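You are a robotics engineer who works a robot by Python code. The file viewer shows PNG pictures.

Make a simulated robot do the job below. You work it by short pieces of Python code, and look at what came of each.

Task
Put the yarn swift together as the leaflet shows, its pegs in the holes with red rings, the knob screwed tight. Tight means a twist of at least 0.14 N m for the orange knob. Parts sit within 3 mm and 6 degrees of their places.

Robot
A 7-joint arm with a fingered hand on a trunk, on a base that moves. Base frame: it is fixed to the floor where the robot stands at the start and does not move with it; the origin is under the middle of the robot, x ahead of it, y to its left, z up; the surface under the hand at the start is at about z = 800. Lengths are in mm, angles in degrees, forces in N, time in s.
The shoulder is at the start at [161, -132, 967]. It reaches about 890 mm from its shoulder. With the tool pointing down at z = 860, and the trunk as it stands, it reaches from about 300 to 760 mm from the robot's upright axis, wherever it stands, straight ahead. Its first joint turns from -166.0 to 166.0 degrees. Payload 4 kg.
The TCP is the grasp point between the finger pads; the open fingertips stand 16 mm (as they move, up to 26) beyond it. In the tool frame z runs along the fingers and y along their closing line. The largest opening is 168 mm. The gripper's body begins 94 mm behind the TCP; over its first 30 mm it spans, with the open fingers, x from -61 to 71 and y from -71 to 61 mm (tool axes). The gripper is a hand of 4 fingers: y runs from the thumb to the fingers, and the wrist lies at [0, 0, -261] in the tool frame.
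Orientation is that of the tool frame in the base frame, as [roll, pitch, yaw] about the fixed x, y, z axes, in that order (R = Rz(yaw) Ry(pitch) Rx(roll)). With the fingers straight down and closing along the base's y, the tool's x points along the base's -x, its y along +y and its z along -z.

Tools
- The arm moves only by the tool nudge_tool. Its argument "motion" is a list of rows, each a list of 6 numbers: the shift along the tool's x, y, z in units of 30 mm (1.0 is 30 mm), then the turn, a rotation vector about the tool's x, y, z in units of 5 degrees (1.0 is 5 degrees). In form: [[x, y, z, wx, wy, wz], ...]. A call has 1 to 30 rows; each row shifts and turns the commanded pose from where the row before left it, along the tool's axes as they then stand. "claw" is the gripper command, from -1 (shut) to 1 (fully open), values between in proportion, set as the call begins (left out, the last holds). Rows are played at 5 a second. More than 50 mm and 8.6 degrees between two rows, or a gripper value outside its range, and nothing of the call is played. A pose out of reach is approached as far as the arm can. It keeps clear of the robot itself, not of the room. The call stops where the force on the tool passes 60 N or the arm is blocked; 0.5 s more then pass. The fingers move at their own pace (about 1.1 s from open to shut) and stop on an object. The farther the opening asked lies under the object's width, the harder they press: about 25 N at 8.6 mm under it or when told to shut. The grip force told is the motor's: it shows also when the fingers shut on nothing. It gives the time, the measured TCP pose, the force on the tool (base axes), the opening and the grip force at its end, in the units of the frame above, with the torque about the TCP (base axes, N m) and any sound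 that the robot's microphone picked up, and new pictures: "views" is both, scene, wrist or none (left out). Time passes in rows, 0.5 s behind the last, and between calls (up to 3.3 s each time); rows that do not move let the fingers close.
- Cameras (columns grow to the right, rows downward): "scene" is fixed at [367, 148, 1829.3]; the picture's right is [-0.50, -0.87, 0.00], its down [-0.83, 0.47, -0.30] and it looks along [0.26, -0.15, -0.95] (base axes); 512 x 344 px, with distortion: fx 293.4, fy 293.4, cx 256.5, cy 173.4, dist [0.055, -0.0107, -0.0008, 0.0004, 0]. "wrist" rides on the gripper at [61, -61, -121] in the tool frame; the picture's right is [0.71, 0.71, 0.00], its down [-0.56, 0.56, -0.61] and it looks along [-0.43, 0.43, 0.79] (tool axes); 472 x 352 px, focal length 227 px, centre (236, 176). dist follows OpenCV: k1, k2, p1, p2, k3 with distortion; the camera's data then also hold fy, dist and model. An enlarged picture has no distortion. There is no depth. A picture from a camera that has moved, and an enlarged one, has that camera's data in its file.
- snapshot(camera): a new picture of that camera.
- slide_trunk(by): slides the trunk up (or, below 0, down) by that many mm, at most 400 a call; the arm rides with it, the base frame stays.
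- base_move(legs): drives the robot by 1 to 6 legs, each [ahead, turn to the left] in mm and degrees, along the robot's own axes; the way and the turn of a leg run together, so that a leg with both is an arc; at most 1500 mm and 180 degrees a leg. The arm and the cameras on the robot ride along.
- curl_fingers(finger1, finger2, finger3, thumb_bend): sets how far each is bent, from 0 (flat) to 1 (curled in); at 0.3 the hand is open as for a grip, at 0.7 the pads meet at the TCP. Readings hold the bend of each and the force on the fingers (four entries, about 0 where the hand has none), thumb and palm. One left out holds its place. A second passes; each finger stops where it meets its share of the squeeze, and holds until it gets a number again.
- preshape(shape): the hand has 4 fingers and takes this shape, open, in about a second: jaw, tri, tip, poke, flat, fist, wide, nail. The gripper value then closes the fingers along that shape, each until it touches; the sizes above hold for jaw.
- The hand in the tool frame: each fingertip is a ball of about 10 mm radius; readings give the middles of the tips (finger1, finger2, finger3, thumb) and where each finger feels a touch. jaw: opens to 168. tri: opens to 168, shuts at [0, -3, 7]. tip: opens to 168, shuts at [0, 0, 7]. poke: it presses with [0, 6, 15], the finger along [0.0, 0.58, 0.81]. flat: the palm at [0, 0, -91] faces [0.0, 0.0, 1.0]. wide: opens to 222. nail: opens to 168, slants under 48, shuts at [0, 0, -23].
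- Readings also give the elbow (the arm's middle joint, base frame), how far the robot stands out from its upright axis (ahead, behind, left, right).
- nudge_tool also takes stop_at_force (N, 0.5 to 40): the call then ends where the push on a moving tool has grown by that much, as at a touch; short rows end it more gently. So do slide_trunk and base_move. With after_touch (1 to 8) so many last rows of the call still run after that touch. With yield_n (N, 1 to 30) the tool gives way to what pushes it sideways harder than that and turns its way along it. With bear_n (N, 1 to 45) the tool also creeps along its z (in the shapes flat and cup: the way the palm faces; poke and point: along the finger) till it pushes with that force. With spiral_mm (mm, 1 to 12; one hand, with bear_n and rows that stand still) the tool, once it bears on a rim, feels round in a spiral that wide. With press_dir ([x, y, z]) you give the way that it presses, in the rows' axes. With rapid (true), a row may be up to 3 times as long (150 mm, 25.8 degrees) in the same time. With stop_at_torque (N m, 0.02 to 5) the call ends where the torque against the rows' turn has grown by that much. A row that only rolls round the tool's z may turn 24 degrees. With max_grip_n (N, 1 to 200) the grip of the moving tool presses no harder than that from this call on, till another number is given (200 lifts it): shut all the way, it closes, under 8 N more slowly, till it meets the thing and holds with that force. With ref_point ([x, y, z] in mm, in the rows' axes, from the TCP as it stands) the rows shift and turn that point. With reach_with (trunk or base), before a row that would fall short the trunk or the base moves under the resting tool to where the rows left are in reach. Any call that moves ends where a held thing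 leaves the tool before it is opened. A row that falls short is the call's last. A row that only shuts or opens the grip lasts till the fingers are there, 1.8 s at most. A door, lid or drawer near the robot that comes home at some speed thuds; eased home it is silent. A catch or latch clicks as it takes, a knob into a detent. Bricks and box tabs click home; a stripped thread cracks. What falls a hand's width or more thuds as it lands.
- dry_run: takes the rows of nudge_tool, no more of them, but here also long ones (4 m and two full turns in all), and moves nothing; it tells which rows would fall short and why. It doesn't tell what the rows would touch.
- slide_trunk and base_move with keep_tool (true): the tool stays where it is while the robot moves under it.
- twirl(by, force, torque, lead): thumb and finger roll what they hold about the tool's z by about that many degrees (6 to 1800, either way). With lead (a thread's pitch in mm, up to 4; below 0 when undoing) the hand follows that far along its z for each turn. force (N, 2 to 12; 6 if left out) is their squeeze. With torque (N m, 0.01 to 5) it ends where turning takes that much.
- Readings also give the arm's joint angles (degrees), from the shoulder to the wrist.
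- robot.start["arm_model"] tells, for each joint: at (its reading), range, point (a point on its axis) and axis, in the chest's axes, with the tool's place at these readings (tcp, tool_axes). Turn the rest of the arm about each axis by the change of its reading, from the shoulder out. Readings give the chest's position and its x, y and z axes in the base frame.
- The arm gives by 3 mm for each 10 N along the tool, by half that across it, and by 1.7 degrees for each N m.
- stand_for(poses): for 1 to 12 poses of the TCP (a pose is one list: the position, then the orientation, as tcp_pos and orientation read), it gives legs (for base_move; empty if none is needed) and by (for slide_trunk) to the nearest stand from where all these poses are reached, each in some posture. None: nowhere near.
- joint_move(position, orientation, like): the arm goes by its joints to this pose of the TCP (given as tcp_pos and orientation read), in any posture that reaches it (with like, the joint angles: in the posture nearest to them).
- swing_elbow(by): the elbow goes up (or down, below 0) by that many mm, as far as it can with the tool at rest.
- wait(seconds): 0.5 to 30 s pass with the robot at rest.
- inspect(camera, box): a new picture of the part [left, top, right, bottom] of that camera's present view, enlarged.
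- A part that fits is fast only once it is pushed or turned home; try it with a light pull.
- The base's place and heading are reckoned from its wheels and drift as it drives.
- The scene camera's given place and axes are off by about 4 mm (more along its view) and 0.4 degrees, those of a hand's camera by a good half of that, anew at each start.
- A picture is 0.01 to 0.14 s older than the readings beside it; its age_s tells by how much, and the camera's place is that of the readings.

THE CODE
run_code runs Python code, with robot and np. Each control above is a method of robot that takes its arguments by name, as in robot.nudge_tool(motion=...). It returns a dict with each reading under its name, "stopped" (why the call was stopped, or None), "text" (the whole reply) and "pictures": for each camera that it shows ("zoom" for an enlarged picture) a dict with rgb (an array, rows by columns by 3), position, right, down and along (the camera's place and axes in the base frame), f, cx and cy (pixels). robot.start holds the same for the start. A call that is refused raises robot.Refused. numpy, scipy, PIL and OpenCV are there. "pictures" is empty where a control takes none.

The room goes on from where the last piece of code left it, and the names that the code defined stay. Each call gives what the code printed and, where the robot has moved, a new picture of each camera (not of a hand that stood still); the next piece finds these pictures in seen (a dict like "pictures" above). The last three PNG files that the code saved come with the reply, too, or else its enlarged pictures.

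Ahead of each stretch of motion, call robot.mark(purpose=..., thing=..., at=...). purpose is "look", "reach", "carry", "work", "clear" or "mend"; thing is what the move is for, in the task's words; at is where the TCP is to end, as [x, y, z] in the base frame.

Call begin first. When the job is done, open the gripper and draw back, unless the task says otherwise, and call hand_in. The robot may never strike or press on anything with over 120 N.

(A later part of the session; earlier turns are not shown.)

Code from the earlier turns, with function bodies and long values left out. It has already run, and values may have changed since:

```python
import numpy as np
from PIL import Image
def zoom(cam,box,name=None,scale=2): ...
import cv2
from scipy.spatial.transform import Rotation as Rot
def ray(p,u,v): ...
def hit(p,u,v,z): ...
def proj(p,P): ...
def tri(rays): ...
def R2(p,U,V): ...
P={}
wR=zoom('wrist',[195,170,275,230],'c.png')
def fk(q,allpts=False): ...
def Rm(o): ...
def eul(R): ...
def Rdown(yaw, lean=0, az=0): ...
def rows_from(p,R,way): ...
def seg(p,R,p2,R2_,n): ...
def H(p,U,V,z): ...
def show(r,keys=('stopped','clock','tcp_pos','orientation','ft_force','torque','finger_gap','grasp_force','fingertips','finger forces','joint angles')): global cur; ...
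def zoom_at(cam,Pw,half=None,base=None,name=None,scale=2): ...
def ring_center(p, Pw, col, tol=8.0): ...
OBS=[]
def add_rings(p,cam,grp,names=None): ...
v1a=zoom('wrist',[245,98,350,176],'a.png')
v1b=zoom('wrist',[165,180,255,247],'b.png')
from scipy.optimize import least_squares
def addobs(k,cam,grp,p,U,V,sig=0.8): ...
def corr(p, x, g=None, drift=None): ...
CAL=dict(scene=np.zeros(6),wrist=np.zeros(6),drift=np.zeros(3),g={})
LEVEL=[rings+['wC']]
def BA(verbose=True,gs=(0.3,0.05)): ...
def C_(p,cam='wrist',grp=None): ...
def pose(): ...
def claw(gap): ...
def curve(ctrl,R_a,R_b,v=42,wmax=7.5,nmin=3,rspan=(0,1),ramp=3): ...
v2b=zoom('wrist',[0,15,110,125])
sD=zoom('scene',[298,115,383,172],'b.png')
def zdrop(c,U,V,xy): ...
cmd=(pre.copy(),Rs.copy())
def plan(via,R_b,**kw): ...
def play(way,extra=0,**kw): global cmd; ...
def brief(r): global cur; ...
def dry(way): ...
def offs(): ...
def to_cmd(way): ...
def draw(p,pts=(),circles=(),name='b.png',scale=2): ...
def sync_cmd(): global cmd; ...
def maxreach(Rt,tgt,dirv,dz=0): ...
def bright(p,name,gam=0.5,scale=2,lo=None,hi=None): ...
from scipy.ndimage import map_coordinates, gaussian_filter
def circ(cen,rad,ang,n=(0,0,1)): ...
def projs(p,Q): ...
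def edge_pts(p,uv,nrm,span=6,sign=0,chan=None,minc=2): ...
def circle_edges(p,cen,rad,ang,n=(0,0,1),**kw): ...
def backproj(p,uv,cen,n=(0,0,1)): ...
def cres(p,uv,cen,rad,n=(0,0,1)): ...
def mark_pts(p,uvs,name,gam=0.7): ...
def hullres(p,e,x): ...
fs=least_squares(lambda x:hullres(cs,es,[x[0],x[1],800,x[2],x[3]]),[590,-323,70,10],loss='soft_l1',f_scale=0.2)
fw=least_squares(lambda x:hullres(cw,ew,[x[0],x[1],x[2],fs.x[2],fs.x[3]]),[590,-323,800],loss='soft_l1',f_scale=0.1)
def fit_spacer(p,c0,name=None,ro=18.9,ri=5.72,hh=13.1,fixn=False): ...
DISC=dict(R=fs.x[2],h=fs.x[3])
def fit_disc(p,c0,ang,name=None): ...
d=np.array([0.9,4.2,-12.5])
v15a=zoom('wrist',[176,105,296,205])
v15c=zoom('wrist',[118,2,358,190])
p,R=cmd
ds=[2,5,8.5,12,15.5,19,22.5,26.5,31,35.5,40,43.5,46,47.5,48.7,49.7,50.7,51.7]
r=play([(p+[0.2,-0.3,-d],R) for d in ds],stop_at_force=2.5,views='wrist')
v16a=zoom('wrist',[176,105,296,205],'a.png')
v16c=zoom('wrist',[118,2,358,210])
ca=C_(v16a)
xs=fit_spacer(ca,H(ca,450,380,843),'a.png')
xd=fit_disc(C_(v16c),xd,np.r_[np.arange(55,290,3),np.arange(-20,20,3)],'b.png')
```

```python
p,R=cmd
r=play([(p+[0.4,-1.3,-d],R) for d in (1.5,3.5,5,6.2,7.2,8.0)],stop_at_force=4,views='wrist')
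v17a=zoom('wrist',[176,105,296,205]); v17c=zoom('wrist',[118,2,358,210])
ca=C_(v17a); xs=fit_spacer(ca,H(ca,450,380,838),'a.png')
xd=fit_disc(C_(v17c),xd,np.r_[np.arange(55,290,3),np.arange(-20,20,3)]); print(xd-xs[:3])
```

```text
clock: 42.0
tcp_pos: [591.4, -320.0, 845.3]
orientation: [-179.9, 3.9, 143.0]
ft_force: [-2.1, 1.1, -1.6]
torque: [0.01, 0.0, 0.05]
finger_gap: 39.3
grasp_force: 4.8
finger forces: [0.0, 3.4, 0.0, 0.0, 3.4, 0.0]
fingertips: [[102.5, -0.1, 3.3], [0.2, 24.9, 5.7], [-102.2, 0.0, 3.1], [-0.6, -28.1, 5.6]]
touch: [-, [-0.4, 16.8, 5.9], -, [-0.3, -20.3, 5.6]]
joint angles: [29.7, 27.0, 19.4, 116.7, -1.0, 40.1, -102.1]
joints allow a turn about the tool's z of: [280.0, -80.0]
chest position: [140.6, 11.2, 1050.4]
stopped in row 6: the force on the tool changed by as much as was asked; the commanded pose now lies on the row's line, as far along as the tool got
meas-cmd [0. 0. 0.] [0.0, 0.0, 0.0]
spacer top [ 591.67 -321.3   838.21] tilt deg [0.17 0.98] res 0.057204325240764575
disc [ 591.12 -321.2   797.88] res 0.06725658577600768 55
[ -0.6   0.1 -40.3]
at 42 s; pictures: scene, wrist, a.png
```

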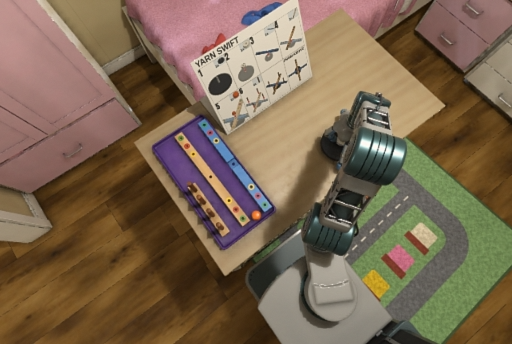

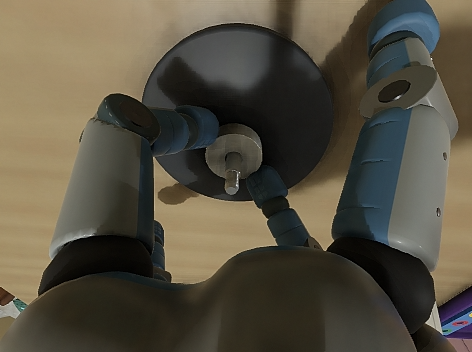

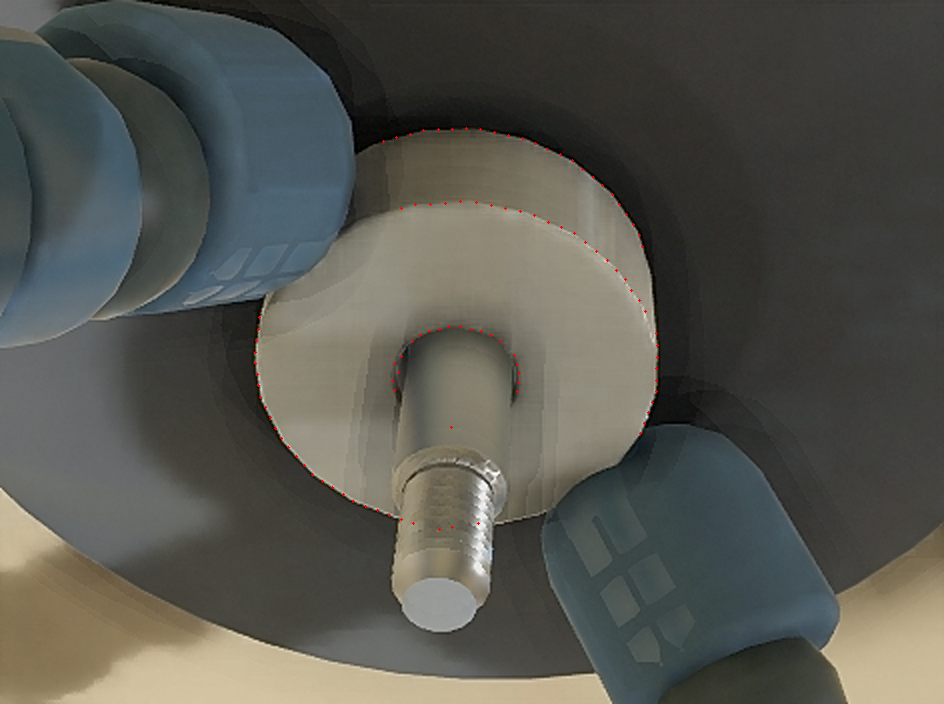

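```python
sB=zoom('scene',[205,145,255,179],'a.png')
sK=zoom('scene',[232,192,282,226],'b.png')
bd=(P['bG_far']-P['bG_near']); bd/=np.linalg.norm(bd); bn=np.array([-bd[1],bd[0],0]); bc=(P['bG_far']+P['bG_near'])/2
print(bc,np.degrees(np.arctan2(bd[1],bd[0])))
def section(p,along,z,srange=(-45,30),name=None):
    ss=np.arange(srange[0],srange[1],0.25); uv=projs(p,bc+along*bd+ss[:,None]*bn+[0,0,z-bc[2]])
    return ss,np.stack([map_coordinates(p['rgb'][...,k].astype(float),[uv[:,1]-.5,uv[:,0]-.5],order=1) for k in range(3)],1)
def rectify(p,a0,a1,z,srange=(-45,30),res=0.125):
    A,Ss=np.meshgrid(np.arange(a0,a1,res),np.arange(srange[0],srange[1],res),indexing='ij')
    uv=projs(p,(bc+A.reshape(-1,1)*bd+Ss.reshape(-1,1)*bn+[0,0,z-bc[2]]))
    im=np.stack([map_coordinates(p['rgb'][...,k].astype(float),[uv[:,1]-.5,uv[:,0]-.5],order=1) for k in range(3)],1).reshape(A.shape+(3,))
    im=((im/255)**0.6*255).astype(np.uint8).copy()
    for s_ in range(srange[0],srange[1],5):
        x=int((s_-srange[0])/res); cv2.line(im,(x,0),(x,8),(255,255,255),1); cv2.putText(im,str(s_),(x-8,20),0,0.35,(255,255,255),1)
    return im
ims=[]
for p_,a0 in ((C_(sB,'scene'),-28),(C_(wR,'wrist',0),-28),(C_(v1a,'wrist',1),-130),(C_(v1b,'wrist',1),100),(C_(v2b,'wrist',2),150)):
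    ims.append(rectify(p_,a0,a0+22,821)); o=p_['position']-bc; print('cam lateral',o@bn,'height',o[2])
Image.fromarray(np.vstack(ims)).save('c.png')
```

```text
[713.5  62.8 821.1] 6.776888793054659
cam lateral 129.45160997413038 height 1008.2501588547827
cam lateral -256.9603969639802 height 436.71097427381915
cam lateral -224.70013741774147 height 436.8064012467162
cam lateral -224.70013741774147 height 436.8064012467162
cam lateral 147.7531047543825 height 173.21984669426467
at 42 s; pictures: a.png, b.png, c.png
```

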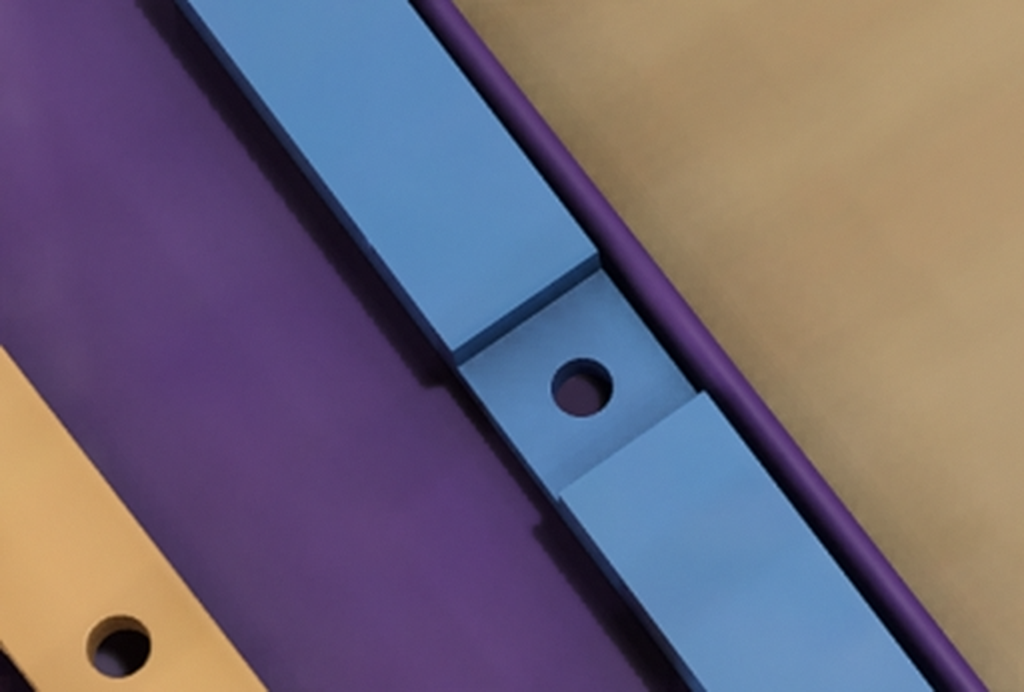

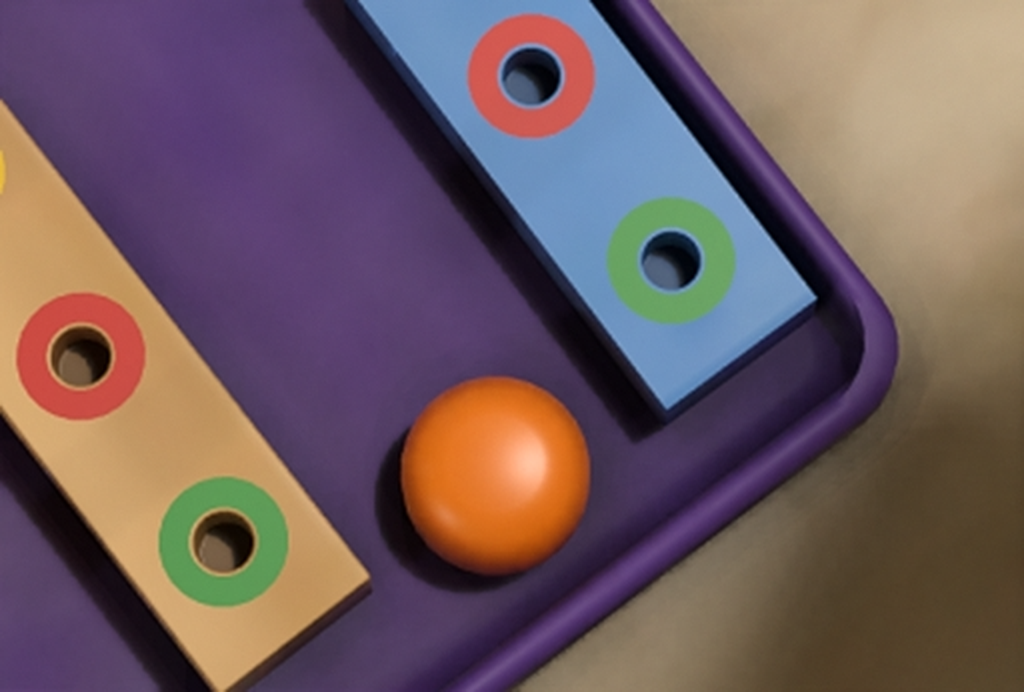

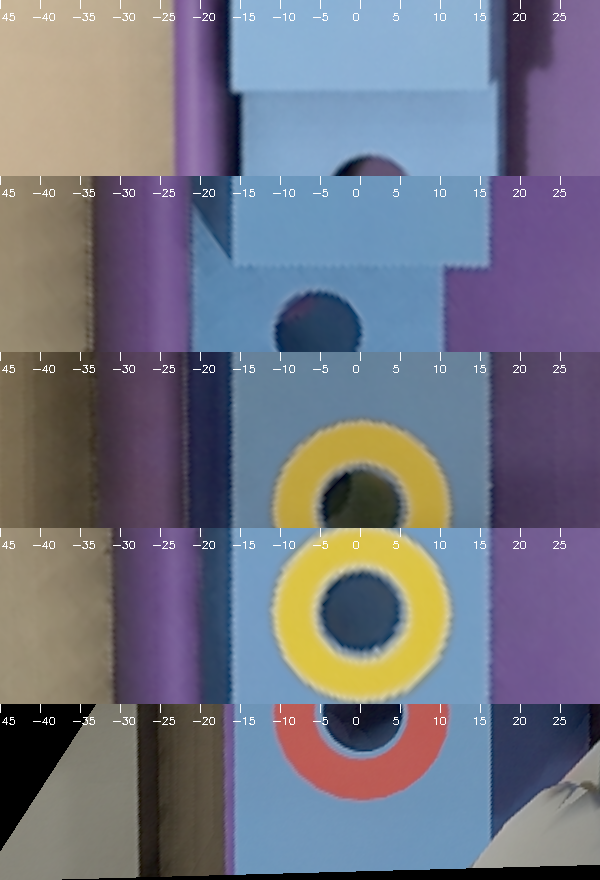

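```python
# tie the hand camera to the fingers: where the held spacer was seen and where it was felt
CT=np.array([[.7071,.7071,0],[-.558,.558,-.614],[-.434,.434,.789]]).T; u_,_,vt=np.linalg.svd(CT); CT=u_@vt; cpos=np.array([61,-61,-121.])
def cam2tool(x,qc): return cpos+CT@x[:3]+CT@Rot.from_rotvec(np.radians(x[3:])).as_matrix()@qc
x_=CAL['wrist']; qc0=(CT@Rot.from_rotvec(np.radians(x_[3:])).as_matrix()).T@(np.array([0.5,-1.8,6.3])-cpos-CT@x_[:3])
TIES=[(qc0,np.array([0,-1.9,3.3]),0.7)]
def BA(verbose=True,gs=(0.8,0.08),only=None):
    names=sorted({o[0] for o in OBS}); grps=sorted({o[2] for o in OBS if o[1]=='wrist'})
    x0=np.concatenate([CAL['scene'],CAL['wrist'],CAL['drift']]+[CAL['g'].get(g,np.zeros(6)) for g in grps]+[P[k] for k in names])
    ng=15+6*len(grps)
    def unpack(x): return x[:6],x[6:12],x[12:15],{g:x[15+6*i:21+6*i] for i,g in enumerate(grps)},{k:x[ng+3*i:ng+3*i+3] for i,k in enumerate(names)}
    def res(x):
        sc,wr,dr,G,Q=unpack(x); out=[]; cache={}
        for k,cam,grp,p,u,v,sg in OBS:
            if id(p) not in cache:
                cache[id(p)]=corr(p,sc,None,dr) if cam=='scene' else corr(p,wr,G[grp],dr if grp==0 else None)
            out+=list((proj(cache[id(p)],Q[k])-[u,v])/sg)
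        out+=list(sc/[3,3,5,.3,.3,.3])+list(wr/[1.7,1.7,2.5,.2,.2,.2])+list(dr/[2,2,.3])
        for g in grps: out+=list(G[g]/([gs[0]]*3+[gs[1]]*3))
        for L in LEVEL:
            L=[k for k in L if k in Q]; zm=np.mean([Q[k][2] for k in L]); out+=[(Q[k][2]-zm)/0.15 for k in L]
        for qc,qt,sg in TIES: out+=list((cam2tool(wr,qc)-qt)/sg)
        return np.array(out)
    s_=least_squares(res,x0,loss='soft_l1')
    sc,wr,dr,G,Q=unpack(s_.x); CAL.update(scene=sc,wrist=wr,drift=dr,g=G); P.update(Q)
    sd=np.sqrt(np.diag(np.linalg.pinv(s_.jac.T@s_.jac)))
    if verbose:
        with np.printoptions(precision=2):
            print('cost',round(s_.cost,1),'n',len(s_.fun)); print('scene',sc,sd[:6]);print('wrist',wr,sd[6:12]);print('drift',dr)
            for g in grps: print('g',g,G[g])
        for i,k in enumerate(names):
            if only is None or k in only: print(k,Q[k],sd[ng+3*i:ng+3*i+3])
        rr=s_.fun[:2*len(OBS)].reshape(-1,2)
        for o,e in zip(OBS,rr):
            if np.abs(e).max()>2.5: print('  big',o[:3],e)
P['tip']=np.array([590,-321,873.])
addobs('tip','scene',0,sD,562.5,256,0.6); addobs('tip','wrist',16,v16a,422,573,1.0); addobs('tip','wrist',17,v17a,439,604.5,1.0)
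BA(only=['tip','bC','wC','bG_far','bG_near','wG_far','wG_near'])
robot.mark(purpose='clear',thing='white spacer',at=[591,-320,845])
r=brief(robot.preshape(shape='jaw'))
sync_cmd()
W18=robot.snapshot(camera='wrist')['pictures']['wrist']
v18a=zoom('wrist',[176,105,296,205]); v18c=zoom('wrist',[118,2,358,210])
ca=C_(v18a); xs=fit_spacer(ca,H(ca,452,375,840),'a.png')
xd=fit_disc(C_(v18c),xd+[0,0,3],np.arange(0,360,3),'b.png'); print(xd-xs[:3])
```

```text
cost 8.5 n 177
scene [-0.93  2.45 -2.72 -0.37 -0.67  0.05] [2.75 3.24 1.95 0.18 0.16 0.12]
wrist [-0.15  2.31 -0.73 -0.07  0.26 -0.09] [0.7  0.72 0.69 0.09 0.1  0.1 ]
drift [-0.9   0.49  0.06]
g 0 [-0.04 -0.05  0.2   0.02  0.02 -0.  ]
g 1 [-0.07 -0.06 -0.79 -0.01  0.02  0.03]
g 2 [-0.18  0.37  0.45  0.   -0.    0.02]
g 3 [ 0.58 -0.55  0.03 -0.02 -0.03 -0.02]
g 16 [-0.29 -0.16 -0.28 -0.    0.01 -0.  ]
g 17 [ 0.18  0.27  0.2   0.   -0.01  0.  ]
bC [713.9  62.4 814.2] [1.  0.9 1.5]
bG_far [902.9  84.9 824.2] [0.9 0.9 1.1]
bG_near [524.6  39.9 824.2] [0.9 0.8 1.1]
tip [ 590.3 -321.1  873.5] [1.4 0.8 1.6]
wC [708.7 156.7 824.2] [0.9 0.9 1.1]
wG_far [897.5 184.9 824.1] [1.  0.9 1.1]
wG_near [520.5 129.3 824.2] [0.9 0.9 1.1]
clock: 42.9
tcp_pos: [590.7, -321.2, 845.9]
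orientation: [-179.9, 4.1, 143.0]
ft_force: [-0.6, -0.4, 0.1]
torque: [-0.01, 0.0, -0.01]
finger_gap: 166.4
grasp_force: 0.1
finger forces: [0.0, 0.1, 0.0, 0.0, 0.0, 0.1]
fingertips: [[93.9, 0.3, 7.2], [-0.3, 86.4, 8.9], [-93.8, 1.0, 6.1], [-0.1, -89.6, 8.3]]
joint angles: [29.8, 27.1, 19.3, 116.7, -1.0, 40.2, -102.1]
chest position: [140.7, 11.1, 1050.4]
cmd [ 591.9 -321.   845.4] [179.9   3.9 143. ] meas-cmd [-1.2 -0.2  0.5] [-0.24, -0.01, -0.02]
spacer top [ 589.9  -321.97  842.9 ] tilt deg [-2.46  2.75] res 0.15189753623258184
disc [ 590.5  -321.43  801.45] res 0.10071519391266293 71
[  0.6   0.5 -41.5]
at 43 s; pictures: scene, wrist, a.png, b.png
```

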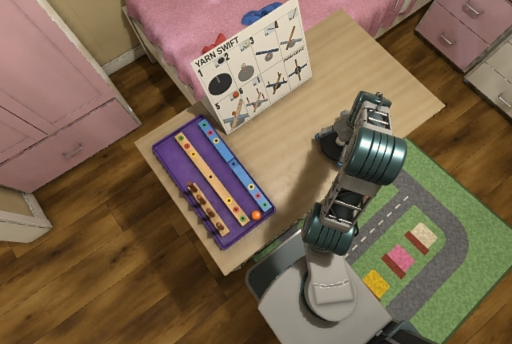

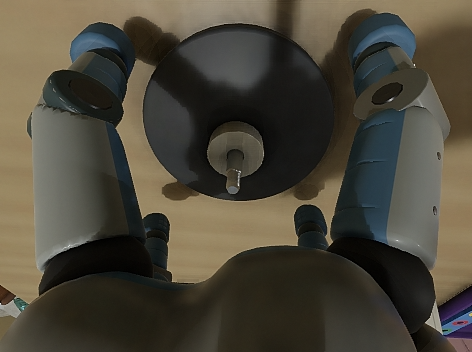

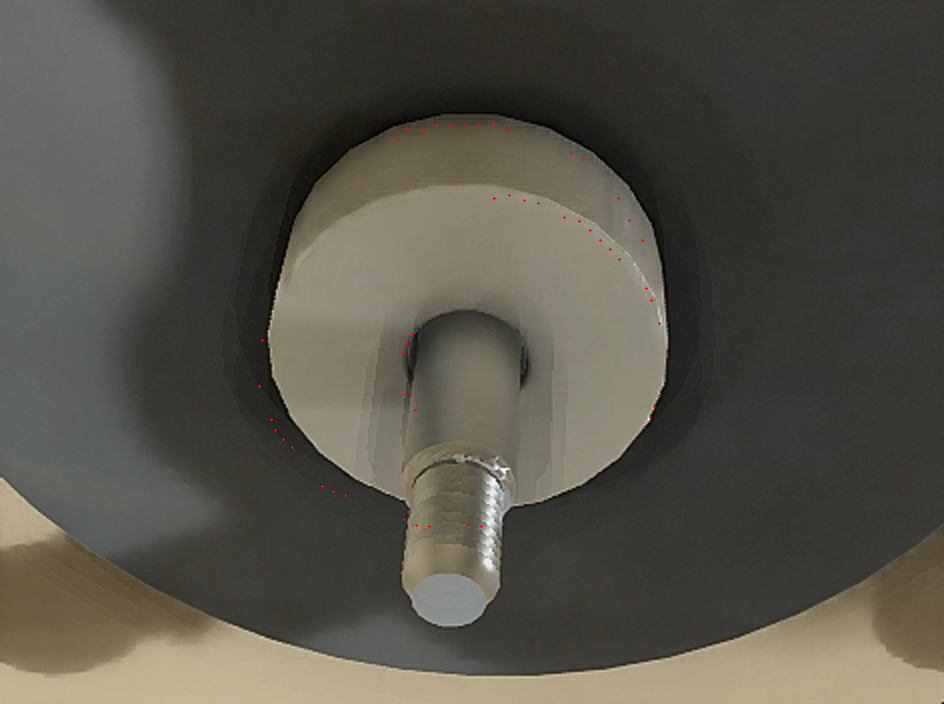

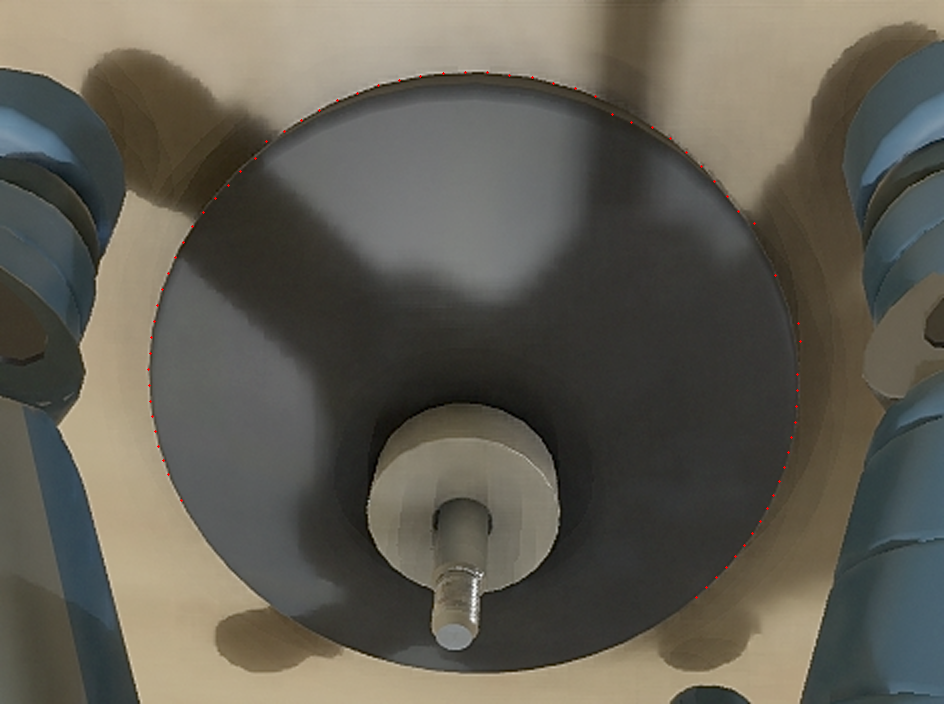

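```python
xs=fit_spacer(ca,H(ca,467,358,840)); print(xd-xs[:3])
addobs('tip','wrist',18,v18a,449,600,1.0)
bd=(P['bG_far']-P['bG_near']); bd[2]=0; bd/=np.linalg.norm(bd); bn=np.array([-bd[1],bd[0],0]); bc=(P['bG_far']+P['bG_near'])/2
ba=np.degrees(np.arctan2(bd[1],bd[0]))
Rb=Rdown(ba+45)
touch=bc+bn*18+[0,0,18]
pre=touch+[0,0,24]
p,R=cmd
robot.mark(purpose='reach',thing='blue arm',at=[float(x) for x in touch])
way=plan([p+[0,0,130],[640,-150,960],pre+[-10,-25,70],pre],Rb,v=42,rspan=(0.05,0.95))
print(np.array([w_[0] for w_ in way])); dry(way)
```

```text
spacer top [ 590.16 -321.37  840.37] tilt deg [-0.23  0.57] res 0.06448153806151247
[  0.3  -0.1 -38.9]
[[ 592.  -320.6  855.2]
 [ 593.2 -316.4  876.8]
 [ 598.  -299.4  905.9]
 [ 606.3 -270.4  926.6]
 [ 616.  -236.9  938.1]
 [ 626.1 -202.   943.7]
 [ 636.3 -166.7  945.5]
 [ 646.7 -131.4  944.5]
 [ 657.1  -96.3  941.3]
 [ 667.5  -61.4  936. ]
 [ 677.8  -26.9  928.5]
 [ 688.1    7.   918.5]
 [ 698.2   39.6  904.7]
 [ 706.3   65.1  887.6]
 [ 710.5   77.3  872.8]
 [ 711.6   80.3  866.2]]
16 every row is in reach
fingertips at the last pose, as now bent (base frame): [[653.0, 7.0, 859.0], [642.0, 135.0, 857.0], [770.0, 154.0, 860.0], [781.0, 26.0, 858.0]]
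at 43 s; pictures: scene, wrist
```

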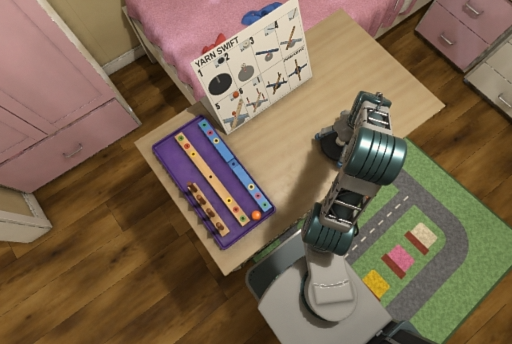

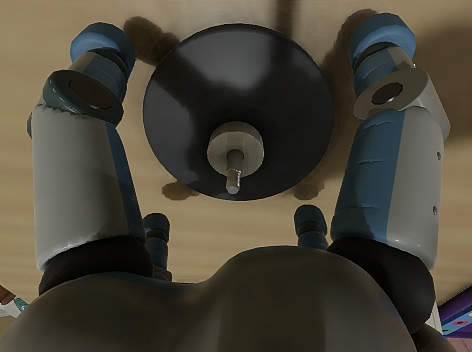

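```python
r=play(way,claw=claw(46),views='wrist')
W19=r['pictures']['wrist']
v19a=zoom('wrist',[156,45,316,175],'a.png')
print(cur['chest axes'])
```

```text
clock: 47.3
tcp_pos: [710.5, 80.8, 867.8]
orientation: [-179.9, 0.3, -128.3]
ft_force: [0.5, 0.4, 0.7]
torque: [0.05, 0.03, -0.03]
finger_gap: 46.0
grasp_force: 0.0
finger forces: [0.0, 0.1, 0.1, 0.0, 0.0, 0.0]
fingertips: [[32.9, -0.4, 7.0], [-0.3, 31.7, 5.4], [-32.9, -0.2, 6.8], [-0.8, -32.2, 6.8]]
joint angles: [3.6, -2.6, 19.3, 112.5, -1.4, 48.5, -134.7]
joints allow a turn about the tool's z of: [320.0, -40.0]
chest position: [127.5, 23.8, 1049.9]
meas-cmd [-1.1  0.5  1.6] [0.17, -0.26, -0.09]
[[0.9924, 0.1225, 0.0098], [-0.1224, 0.9924, -0.0142], [-0.0114, 0.0129, 0.9999]]
at 47 s; pictures: scene, wrist, a.png
```

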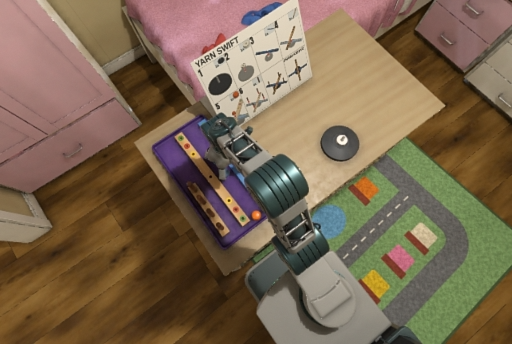

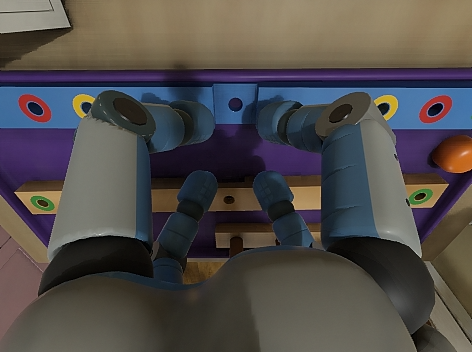

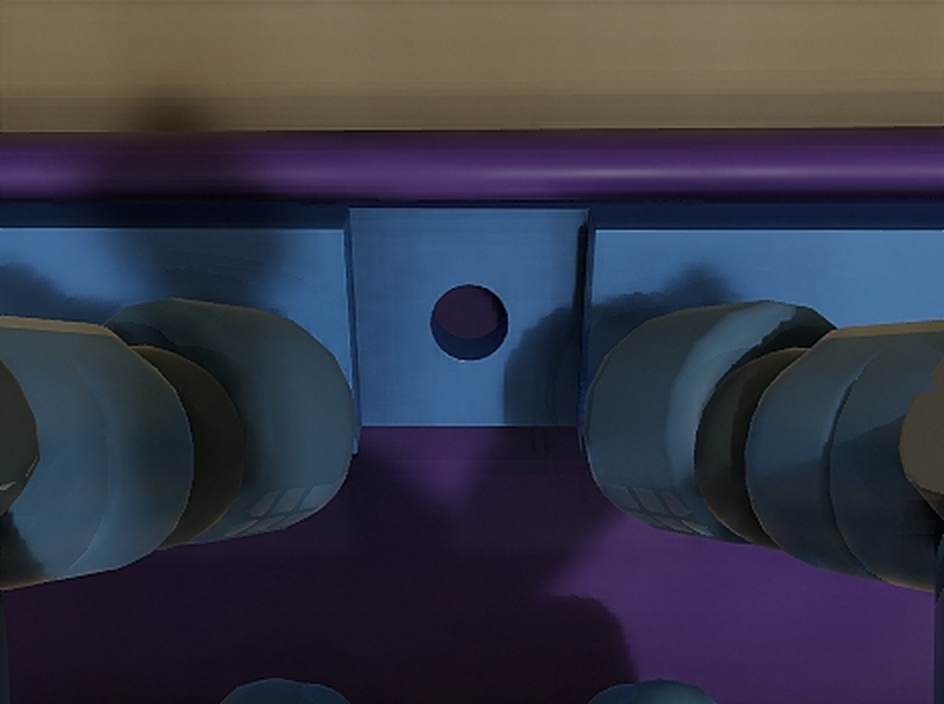

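```python
def ring_fit(p,cp,Pw,col,tol=8.):
    # p: picture, cp: its corrected camera; returns pixel of the true centre, the place and the ring's radius
    Pw=np.array(Pw,float); img=p['rgb'].astype(np.float32); h,wd=img.shape[:2]
    up=cv2.resize(img,None,fx=3,fy=3,interpolation=cv2.INTER_CUBIC).clip(1,255); r_,g_,b_=up[...,0],up[...,1],up[...,2]
    if col=='G': m=(g_>1.15*r_)&(g_>1.15*b_)
    elif col=='R': m=(r_>1.9*g_)&(r_>1.7*b_)
    else: m=(g_>2.4*b_)&(g_>0.68*r_)&(r_>g_)&(r_>70)
    m=cv2.morphologyEx(m.astype(np.uint8),cv2.MORPH_OPEN,np.ones((3,3)))
    best=None
    for c in cv2.findContours(m,cv2.RETR_EXTERNAL,cv2.CHAIN_APPROX_NONE)[0]:
        if len(c)<60: continue
        Q=backproj(cp,(c[:,0]+.5)/3,Pw)[:,:2]
        if np.linalg.norm(Q.mean(0)-Pw[:2])>tol+4: continue
        f=least_squares(lambda x:np.linalg.norm(Q-x[:2],axis=1)-x[2],np.r_[Q.mean(0),10.8],loss='cauchy',f_scale=0.15)
        ok=np.mean(abs(f.fun)<0.3)
        if ok>0.6 and 9.5<f.x[2]<12 and (best is None or ok>best[3]):
            cen=np.r_[f.x[:2],Pw[2]]; best=(proj(cp,cen),cen,f.x[2],ok)
    return best
def see_rings(W,grp,names,add=True,PP=None):
    PP=PP or P; out={}
    for k in names:
        u,v=proj(C_(W),PP[k])
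        if not(8<u<464 and 8<v<344): continue
        z=zoom_at('wrist',PP[k],half=40,base=C_(W)); b=ring_fit(z,C_(z),PP[k],k[1])
        if b:
            out[k]=b[1]; print(k,b[1],'off',b[1]-PP[k],'r %.2f ok %.2f'%(b[2],b[3]))
            if add: OBS.append((k,'wrist',grp,z,b[0][0],b[0][1],0.6))
    return out
see_rings(W19,19,['bR_far','bR_near','wG_far','wG_near'])
addobs('bC','wrist',19,v19a,469,322.5,0.8)
v19b=zoom_at('wrist',P['wC'],half=40,base=C_(W19),name='a.png')
v19k=zoom('wrist',[392,120,472,190],'b.png')
```

```text
bR_far [862.1  80.1 824.2] off [-1.  -0.2  0. ] r 10.89 ok 1.00
bR_near [563.3  44.3 824.2] off [-1.  -0.4  0. ] r 10.86 ok 1.00
wG_far [896.6 185.  824.1] off [-0.9  0.1  0. ] r 10.93 ok 1.00
wG_near [519.4 129.  824.2] off [-1.1 -0.3  0. ] r 10.88 ok 0.94
at 47 s; pictures: a.png, b.png
```

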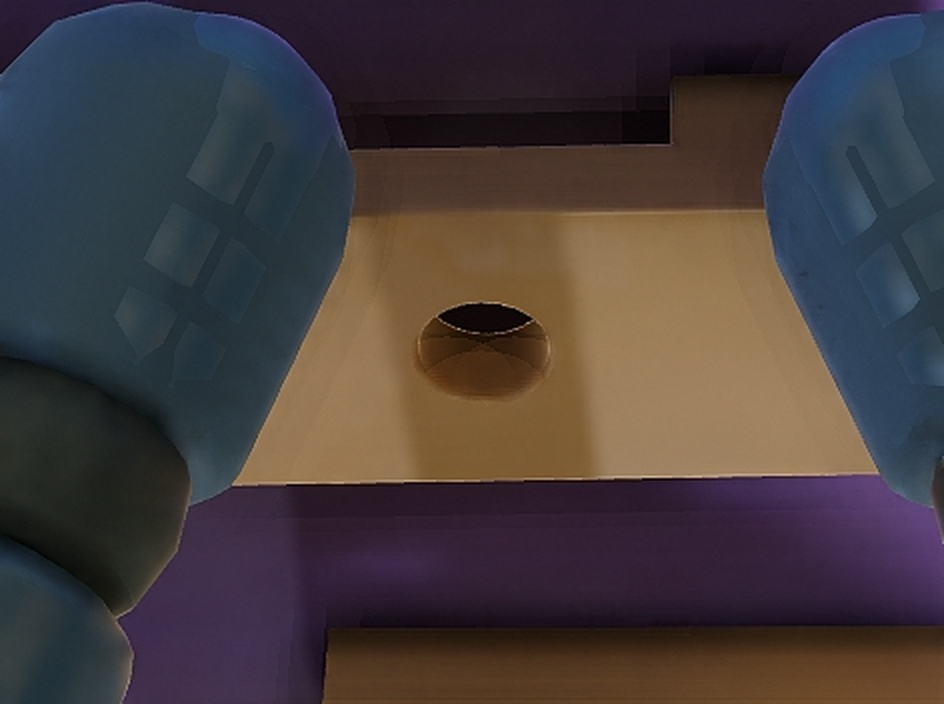

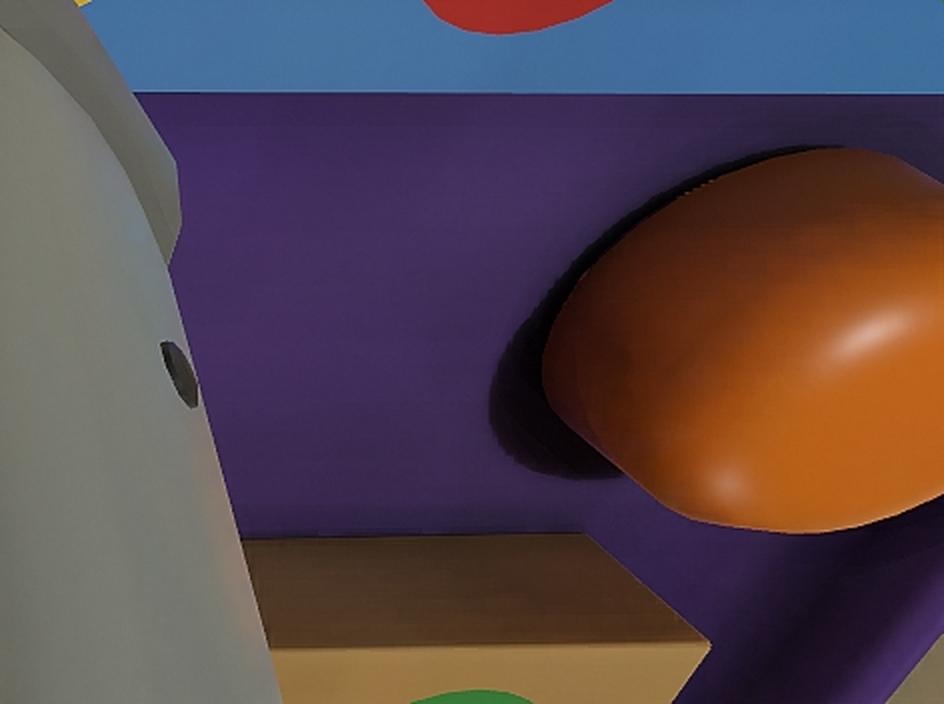

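```python
addobs('wC','wrist',19,v19b,483.5,351,1.2)
BA(only=['tip','bC','wC','bG_far','bG_near','wG_far','wG_near'])
p,R=cmd
robot.mark(purpose='reach',thing='blue arm (to slide it off the tray rim)',at=[float(x) for x in touch])
r=play([(p+[0,0,-d],R) for d in (3,8,13,18,21,23,24.3,25.5,26.7,28)],stop_at_force=3,views='wrist')
v20a=zoom('wrist',[156,65,316,195],'a.png'); print(r['bend'])
sync_cmd()
```

```text
cost 9.3 n 203
scene [-1.    1.99 -2.49 -0.39 -0.65  0.05] [2.65 2.98 1.85 0.16 0.15 0.12]
wrist [-0.46  2.2  -0.85 -0.06  0.27 -0.08] [0.62 0.66 0.65 0.07 0.09 0.09]
drift [-1.03  0.39  0.07]
g 0 [-0.07 -0.06  0.2   0.02  0.01 -0.  ]
g 1 [-0.19 -0.08 -0.84 -0.    0.02  0.05]
g 2 [-0.33  0.29  0.49 -0.    0.    0.02]
g 3 [ 0.4  -0.63  0.07 -0.03 -0.02 -0.02]
g 16 [-0.39 -0.2  -0.37 -0.    0.01 -0.  ]
g 17 [ 0.08  0.23  0.09  0.   -0.    0.  ]
g 18 [ 0.2   0.04  0.2   0.   -0.01  0.  ]
g 19 [ 0.39  0.18 -0.07 -0.01 -0.   -0.02]
bC [713.4  62.  814.6] [0.7 0.7 1.2]
bG_far [902.5  84.6 824.3] [0.8 0.7 1. ]
bG_near [524.4  39.5 824.3] [0.8 0.7 1. ]
tip [ 590.1 -321.5  873.3] [1.3 0.7 1.5]
wC [708.5 156.3 824.2] [0.7 0.7 1. ]
wG_far [897.1 184.6 824.2] [0.8 0.8 1. ]
wG_near [520.3 129.  824.3] [0.8 0.7 1. ]
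clock: 49.9
tcp_pos: [710.1, 80.2, 842.3]
orientation: [-179.9, 0.2, -128.3]
ft_force: [0.7, 0.4, 0.5]
torque: [-0.02, 0.02, -0.01]
finger_gap: 46.5
grasp_force: 0.1
finger forces: [0.6, 0.0, 0.0, 0.1, 0.0, 0.1]
fingertips: [[31.9, 0.6, 6.1], [-0.3, 31.7, 5.4], [-32.9, -0.2, 6.8], [-0.8, -32.2, 6.8]]
touch: [[33.0, 1.7, 17.7], -, -, -]
joint angles: [3.8, -2.9, 22.6, 113.6, -1.2, 44.1, -134.8]
joints allow a turn about the tool's z of: [320.0, -40.0]
chest position: [127.6, 23.7, 1049.9]
stopped in row 10: the force on the tool changed by as much as was asked; the commanded pose now lies on the row's line, as far along as the tool got
meas-cmd [0. 0. 0.] [0.0, 0.0, 0.0]
[0.59, 0.59, 0.59, 0.59]
cmd [711.3  80.6 840.8] [-180.     0.1 -128.2] meas-cmd [-1.2 -0.4  1.5] [0.05, -0.16, -0.12]
at 50 s; pictures: scene, wrist, a.png
```

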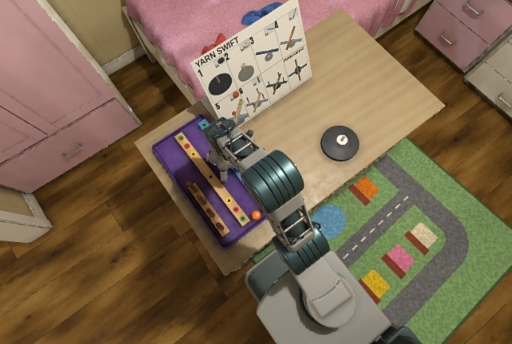

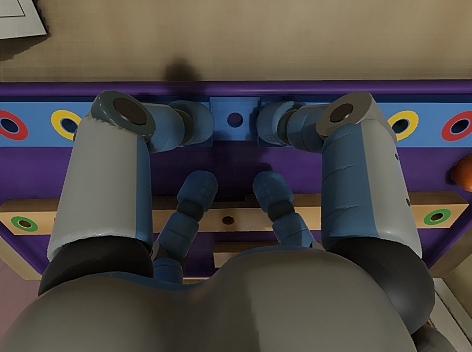

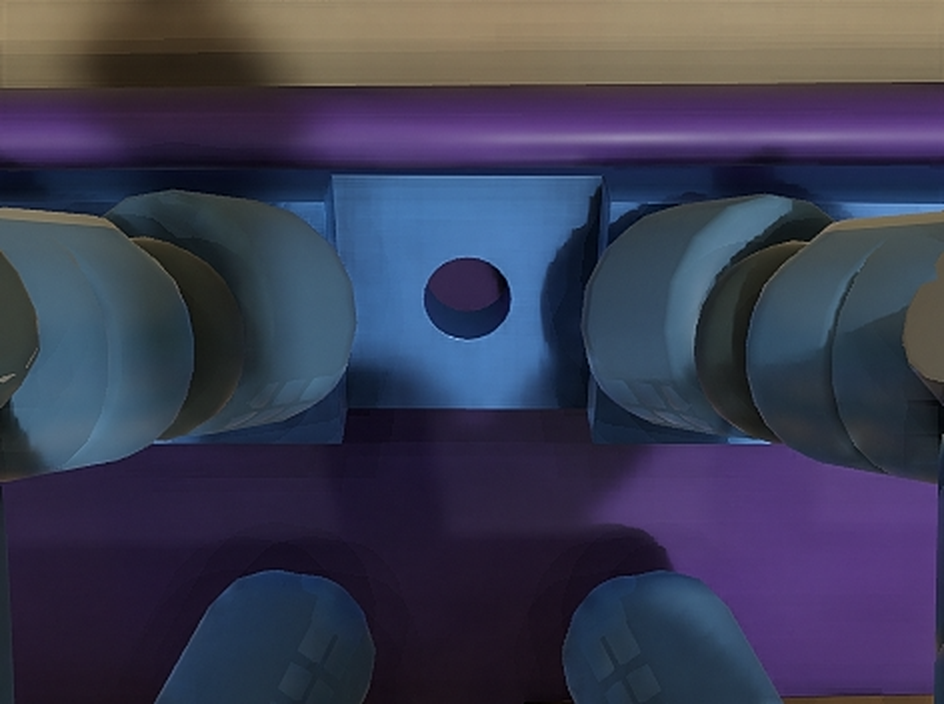

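```python
robot.mark(purpose='work',thing='blue arm (slide it off the tray rim)',at=[float(x) for x in touch+bn*28.5])
piv=bc-bd*210
def dragpose(p,R,f):
    D=Rot.from_euler('z',5.6*f,degrees=True).as_matrix(); return (piv+D@(p-piv)+bn*8*f, D@R)
pD,RD=cmd
r=play([dragpose(pD,RD,f) for f in (0,0,0,0,0.04,0.12,0.22,0.32,0.38)],bear_n=6.5,views='wrist')
W21=r['pictures']['wrist']; print(r['bend'])
v21a=zoom('wrist',[156,65,316,195],'a.png')
```

```text
clock: 52.2
tcp_pos: [709.0, 88.9, 840.7]
orientation: [-179.8, -0.1, -126.4]
ft_force: [-0.3, -1.3, 4.3]
torque: [-0.18, 0.12, 0.04]
finger_gap: 46.8
grasp_force: 0.2
finger forces: [4.6, 0.1, 0.0, 0.0, 0.0, 0.0]
fingertips: [[32.7, -0.1, 7.0], [-0.3, 31.7, 5.4], [-32.9, -0.2, 6.8], [0.1, -31.9, 6.1]]
touch: [[34.8, 3.1, 18.0], -, -, -]
joint angles: [3.1, -3.7, 22.8, 113.4, -0.7, 44.2, -135.6]
joints allow a turn about the tool's z of: [320.0, -40.0]
chest position: [127.3, 23.5, 1049.9]
meas-cmd [-0.2 -2.3 -0.1] [-0.24, -0.06, -0.35]
[0.59, 0.59, 0.59, 0.59]
at 52 s; pictures: scene, wrist, a.png
```

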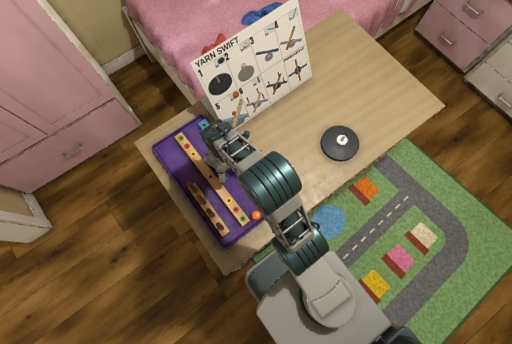

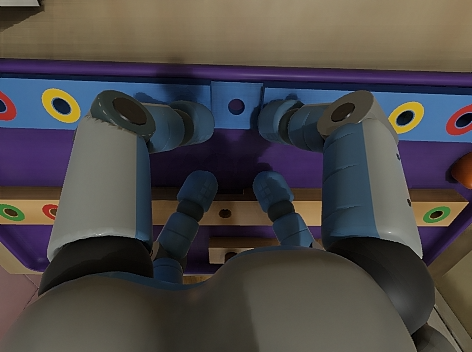

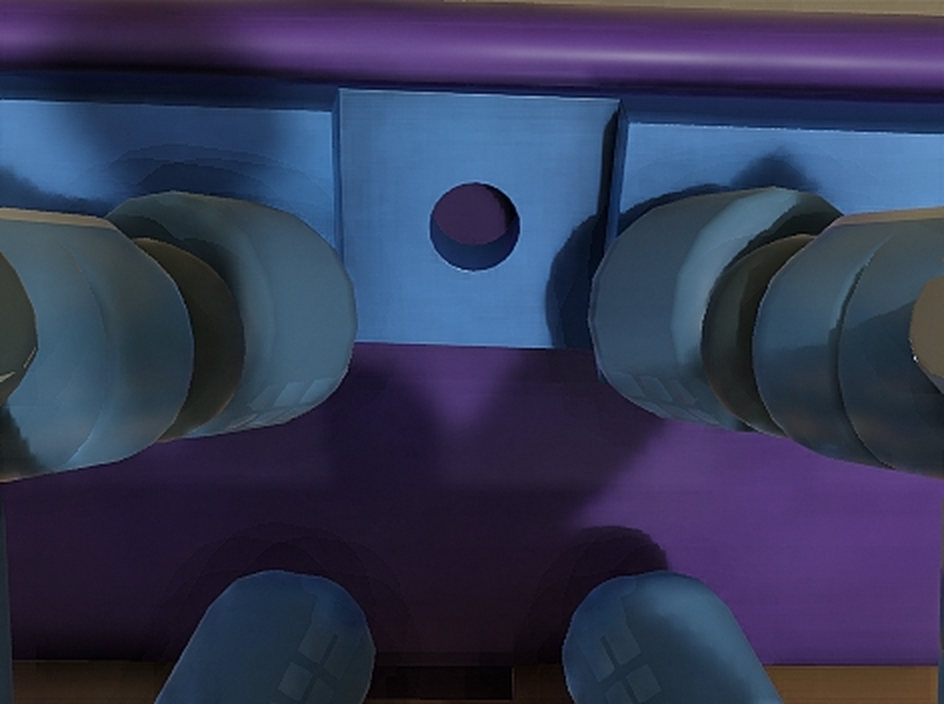

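```python
sync_cmd()
p,R=cmd
p_h=pD+bn*(0.8-18.5)+bd*0.8; p_h[2]=pD[2]-3.1
robot.mark(purpose='mend',thing='blue arm (hook its edge)',at=[float(x) for x in p_h])
up=np.array([0,0,1.])
way=[(np.r_[p[:2],pD[2]+2.5],R)]+seg(np.r_[p[:2],pD[2]+3.5],R,np.r_[p_h[:2],pD[2]+3.5],RD,4)+[(p_h+up*3,RD),(p_h+up*1,RD),(p_h,RD)]
r=play(way,claw=claw(62),views='wrist')
W22=r['pictures']['wrist']
v22a=zoom('wrist',[146,65,326,205],'a.png')
```

```text
cmd [709.3  90.6 838.7] [-180.    0. -126.] meas-cmd [-0.3 -1.7  2. ] [-0.22, -0.05, -0.36]
clock: 54.3
tcp_pos: [713.6, 63.5, 837.3]
orientation: [-179.7, -0.1, -128.0]
ft_force: [-0.7, -0.1, -0.1]
torque: [0.01, -0.01, -0.03]
finger_gap: 62.6
grasp_force: 0.0
finger forces: [0.1, 0.1, 0.0, 0.0, 0.0, 0.0]
fingertips: [[40.2, 0.2, 7.3], [0.0, 40.2, 7.0], [-39.9, 0.3, 6.2], [0.2, -39.4, 6.1]]
joint angles: [5.6, -3.0, 23.4, 113.2, -0.8, 43.8, -137.0]
joints allow a turn about the tool's z of: [320.0, -40.0]
chest position: [127.5, 23.7, 1049.9]
meas-cmd [-0.6  0.4 -0.4] [-0.31, -0.13, 0.18]
at 54 s; pictures: scene, wrist, a.png
```

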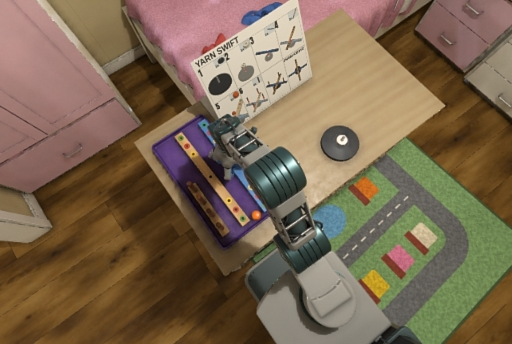

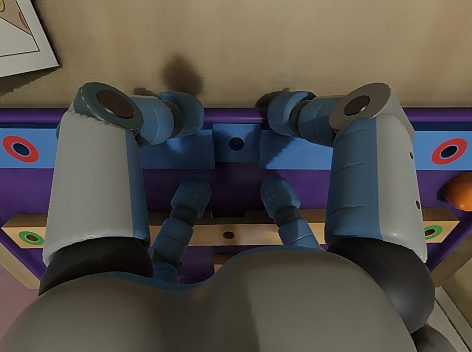

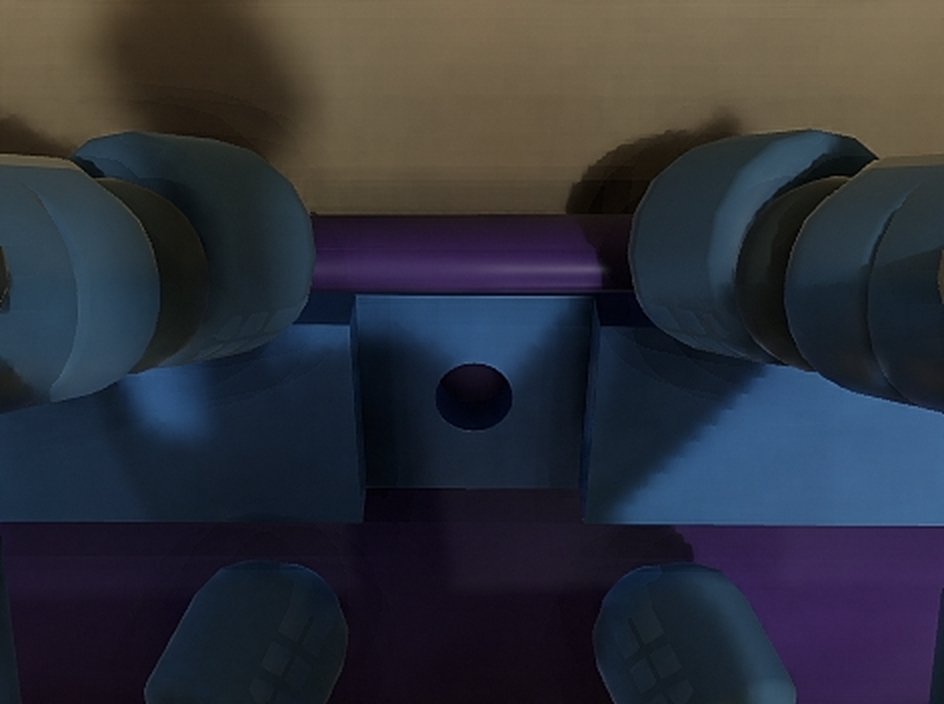

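```python
robot.mark(purpose='work',thing='blue arm (slide it off the tray rim)',at=[float(x) for x in p_h+bn*33])
pc=p_h+bn*4.7
way=[(p_h+bn*2,RD),(pc,RD)]
for f,dz in ((.1,0),(.22,0),(.36,0),(.5,0.3),(.64,1.2),(.77,2.2),(.88,3),(.96,3.5),(1,3.5)):
    q,Rq=dragpose(pc,RD,f); way.append((q-up*dz,Rq))
r=play(way,stop_at_force=6,views='wrist')
W23=r['pictures']['wrist']
v23a=zoom('wrist',[146,65,326,205],'a.png')
```

```text
clock: 57.1
tcp_pos: [709.1, 94.3, 837.2]
orientation: [-179.6, -0.2, -123.2]
ft_force: [0.5, 0.1, 1.4]
torque: [-0.08, 0.0, 0.06]
finger_gap: 61.8
grasp_force: 0.1
finger forces: [1.6, 0.1, 0.0, 0.0, 0.7, 0.1]
fingertips: [[39.4, 0.3, 6.9], [0.0, 40.2, 7.0], [-39.9, 0.3, 6.2], [0.2, -39.4, 6.1]]
touch: [[36.9, 4.7, 13.4], -, -, [-2.9, -36.8, 12.7]]
joint angles: [3.6, -5.0, 23.2, 113.9, -0.6, 43.3, -138.0]
joints allow a turn about the tool's z of: [320.0, -40.0]
chest position: [127.5, 23.8, 1049.9]
stopped in row 11: the force on the tool changed by as much as was asked; the commanded pose now lies on the row's line, as far along as the tool got
meas-cmd [0. 0. 0.] [0.0, 0.0, 0.0]
at 57 s; pictures: scene, wrist, a.png
```

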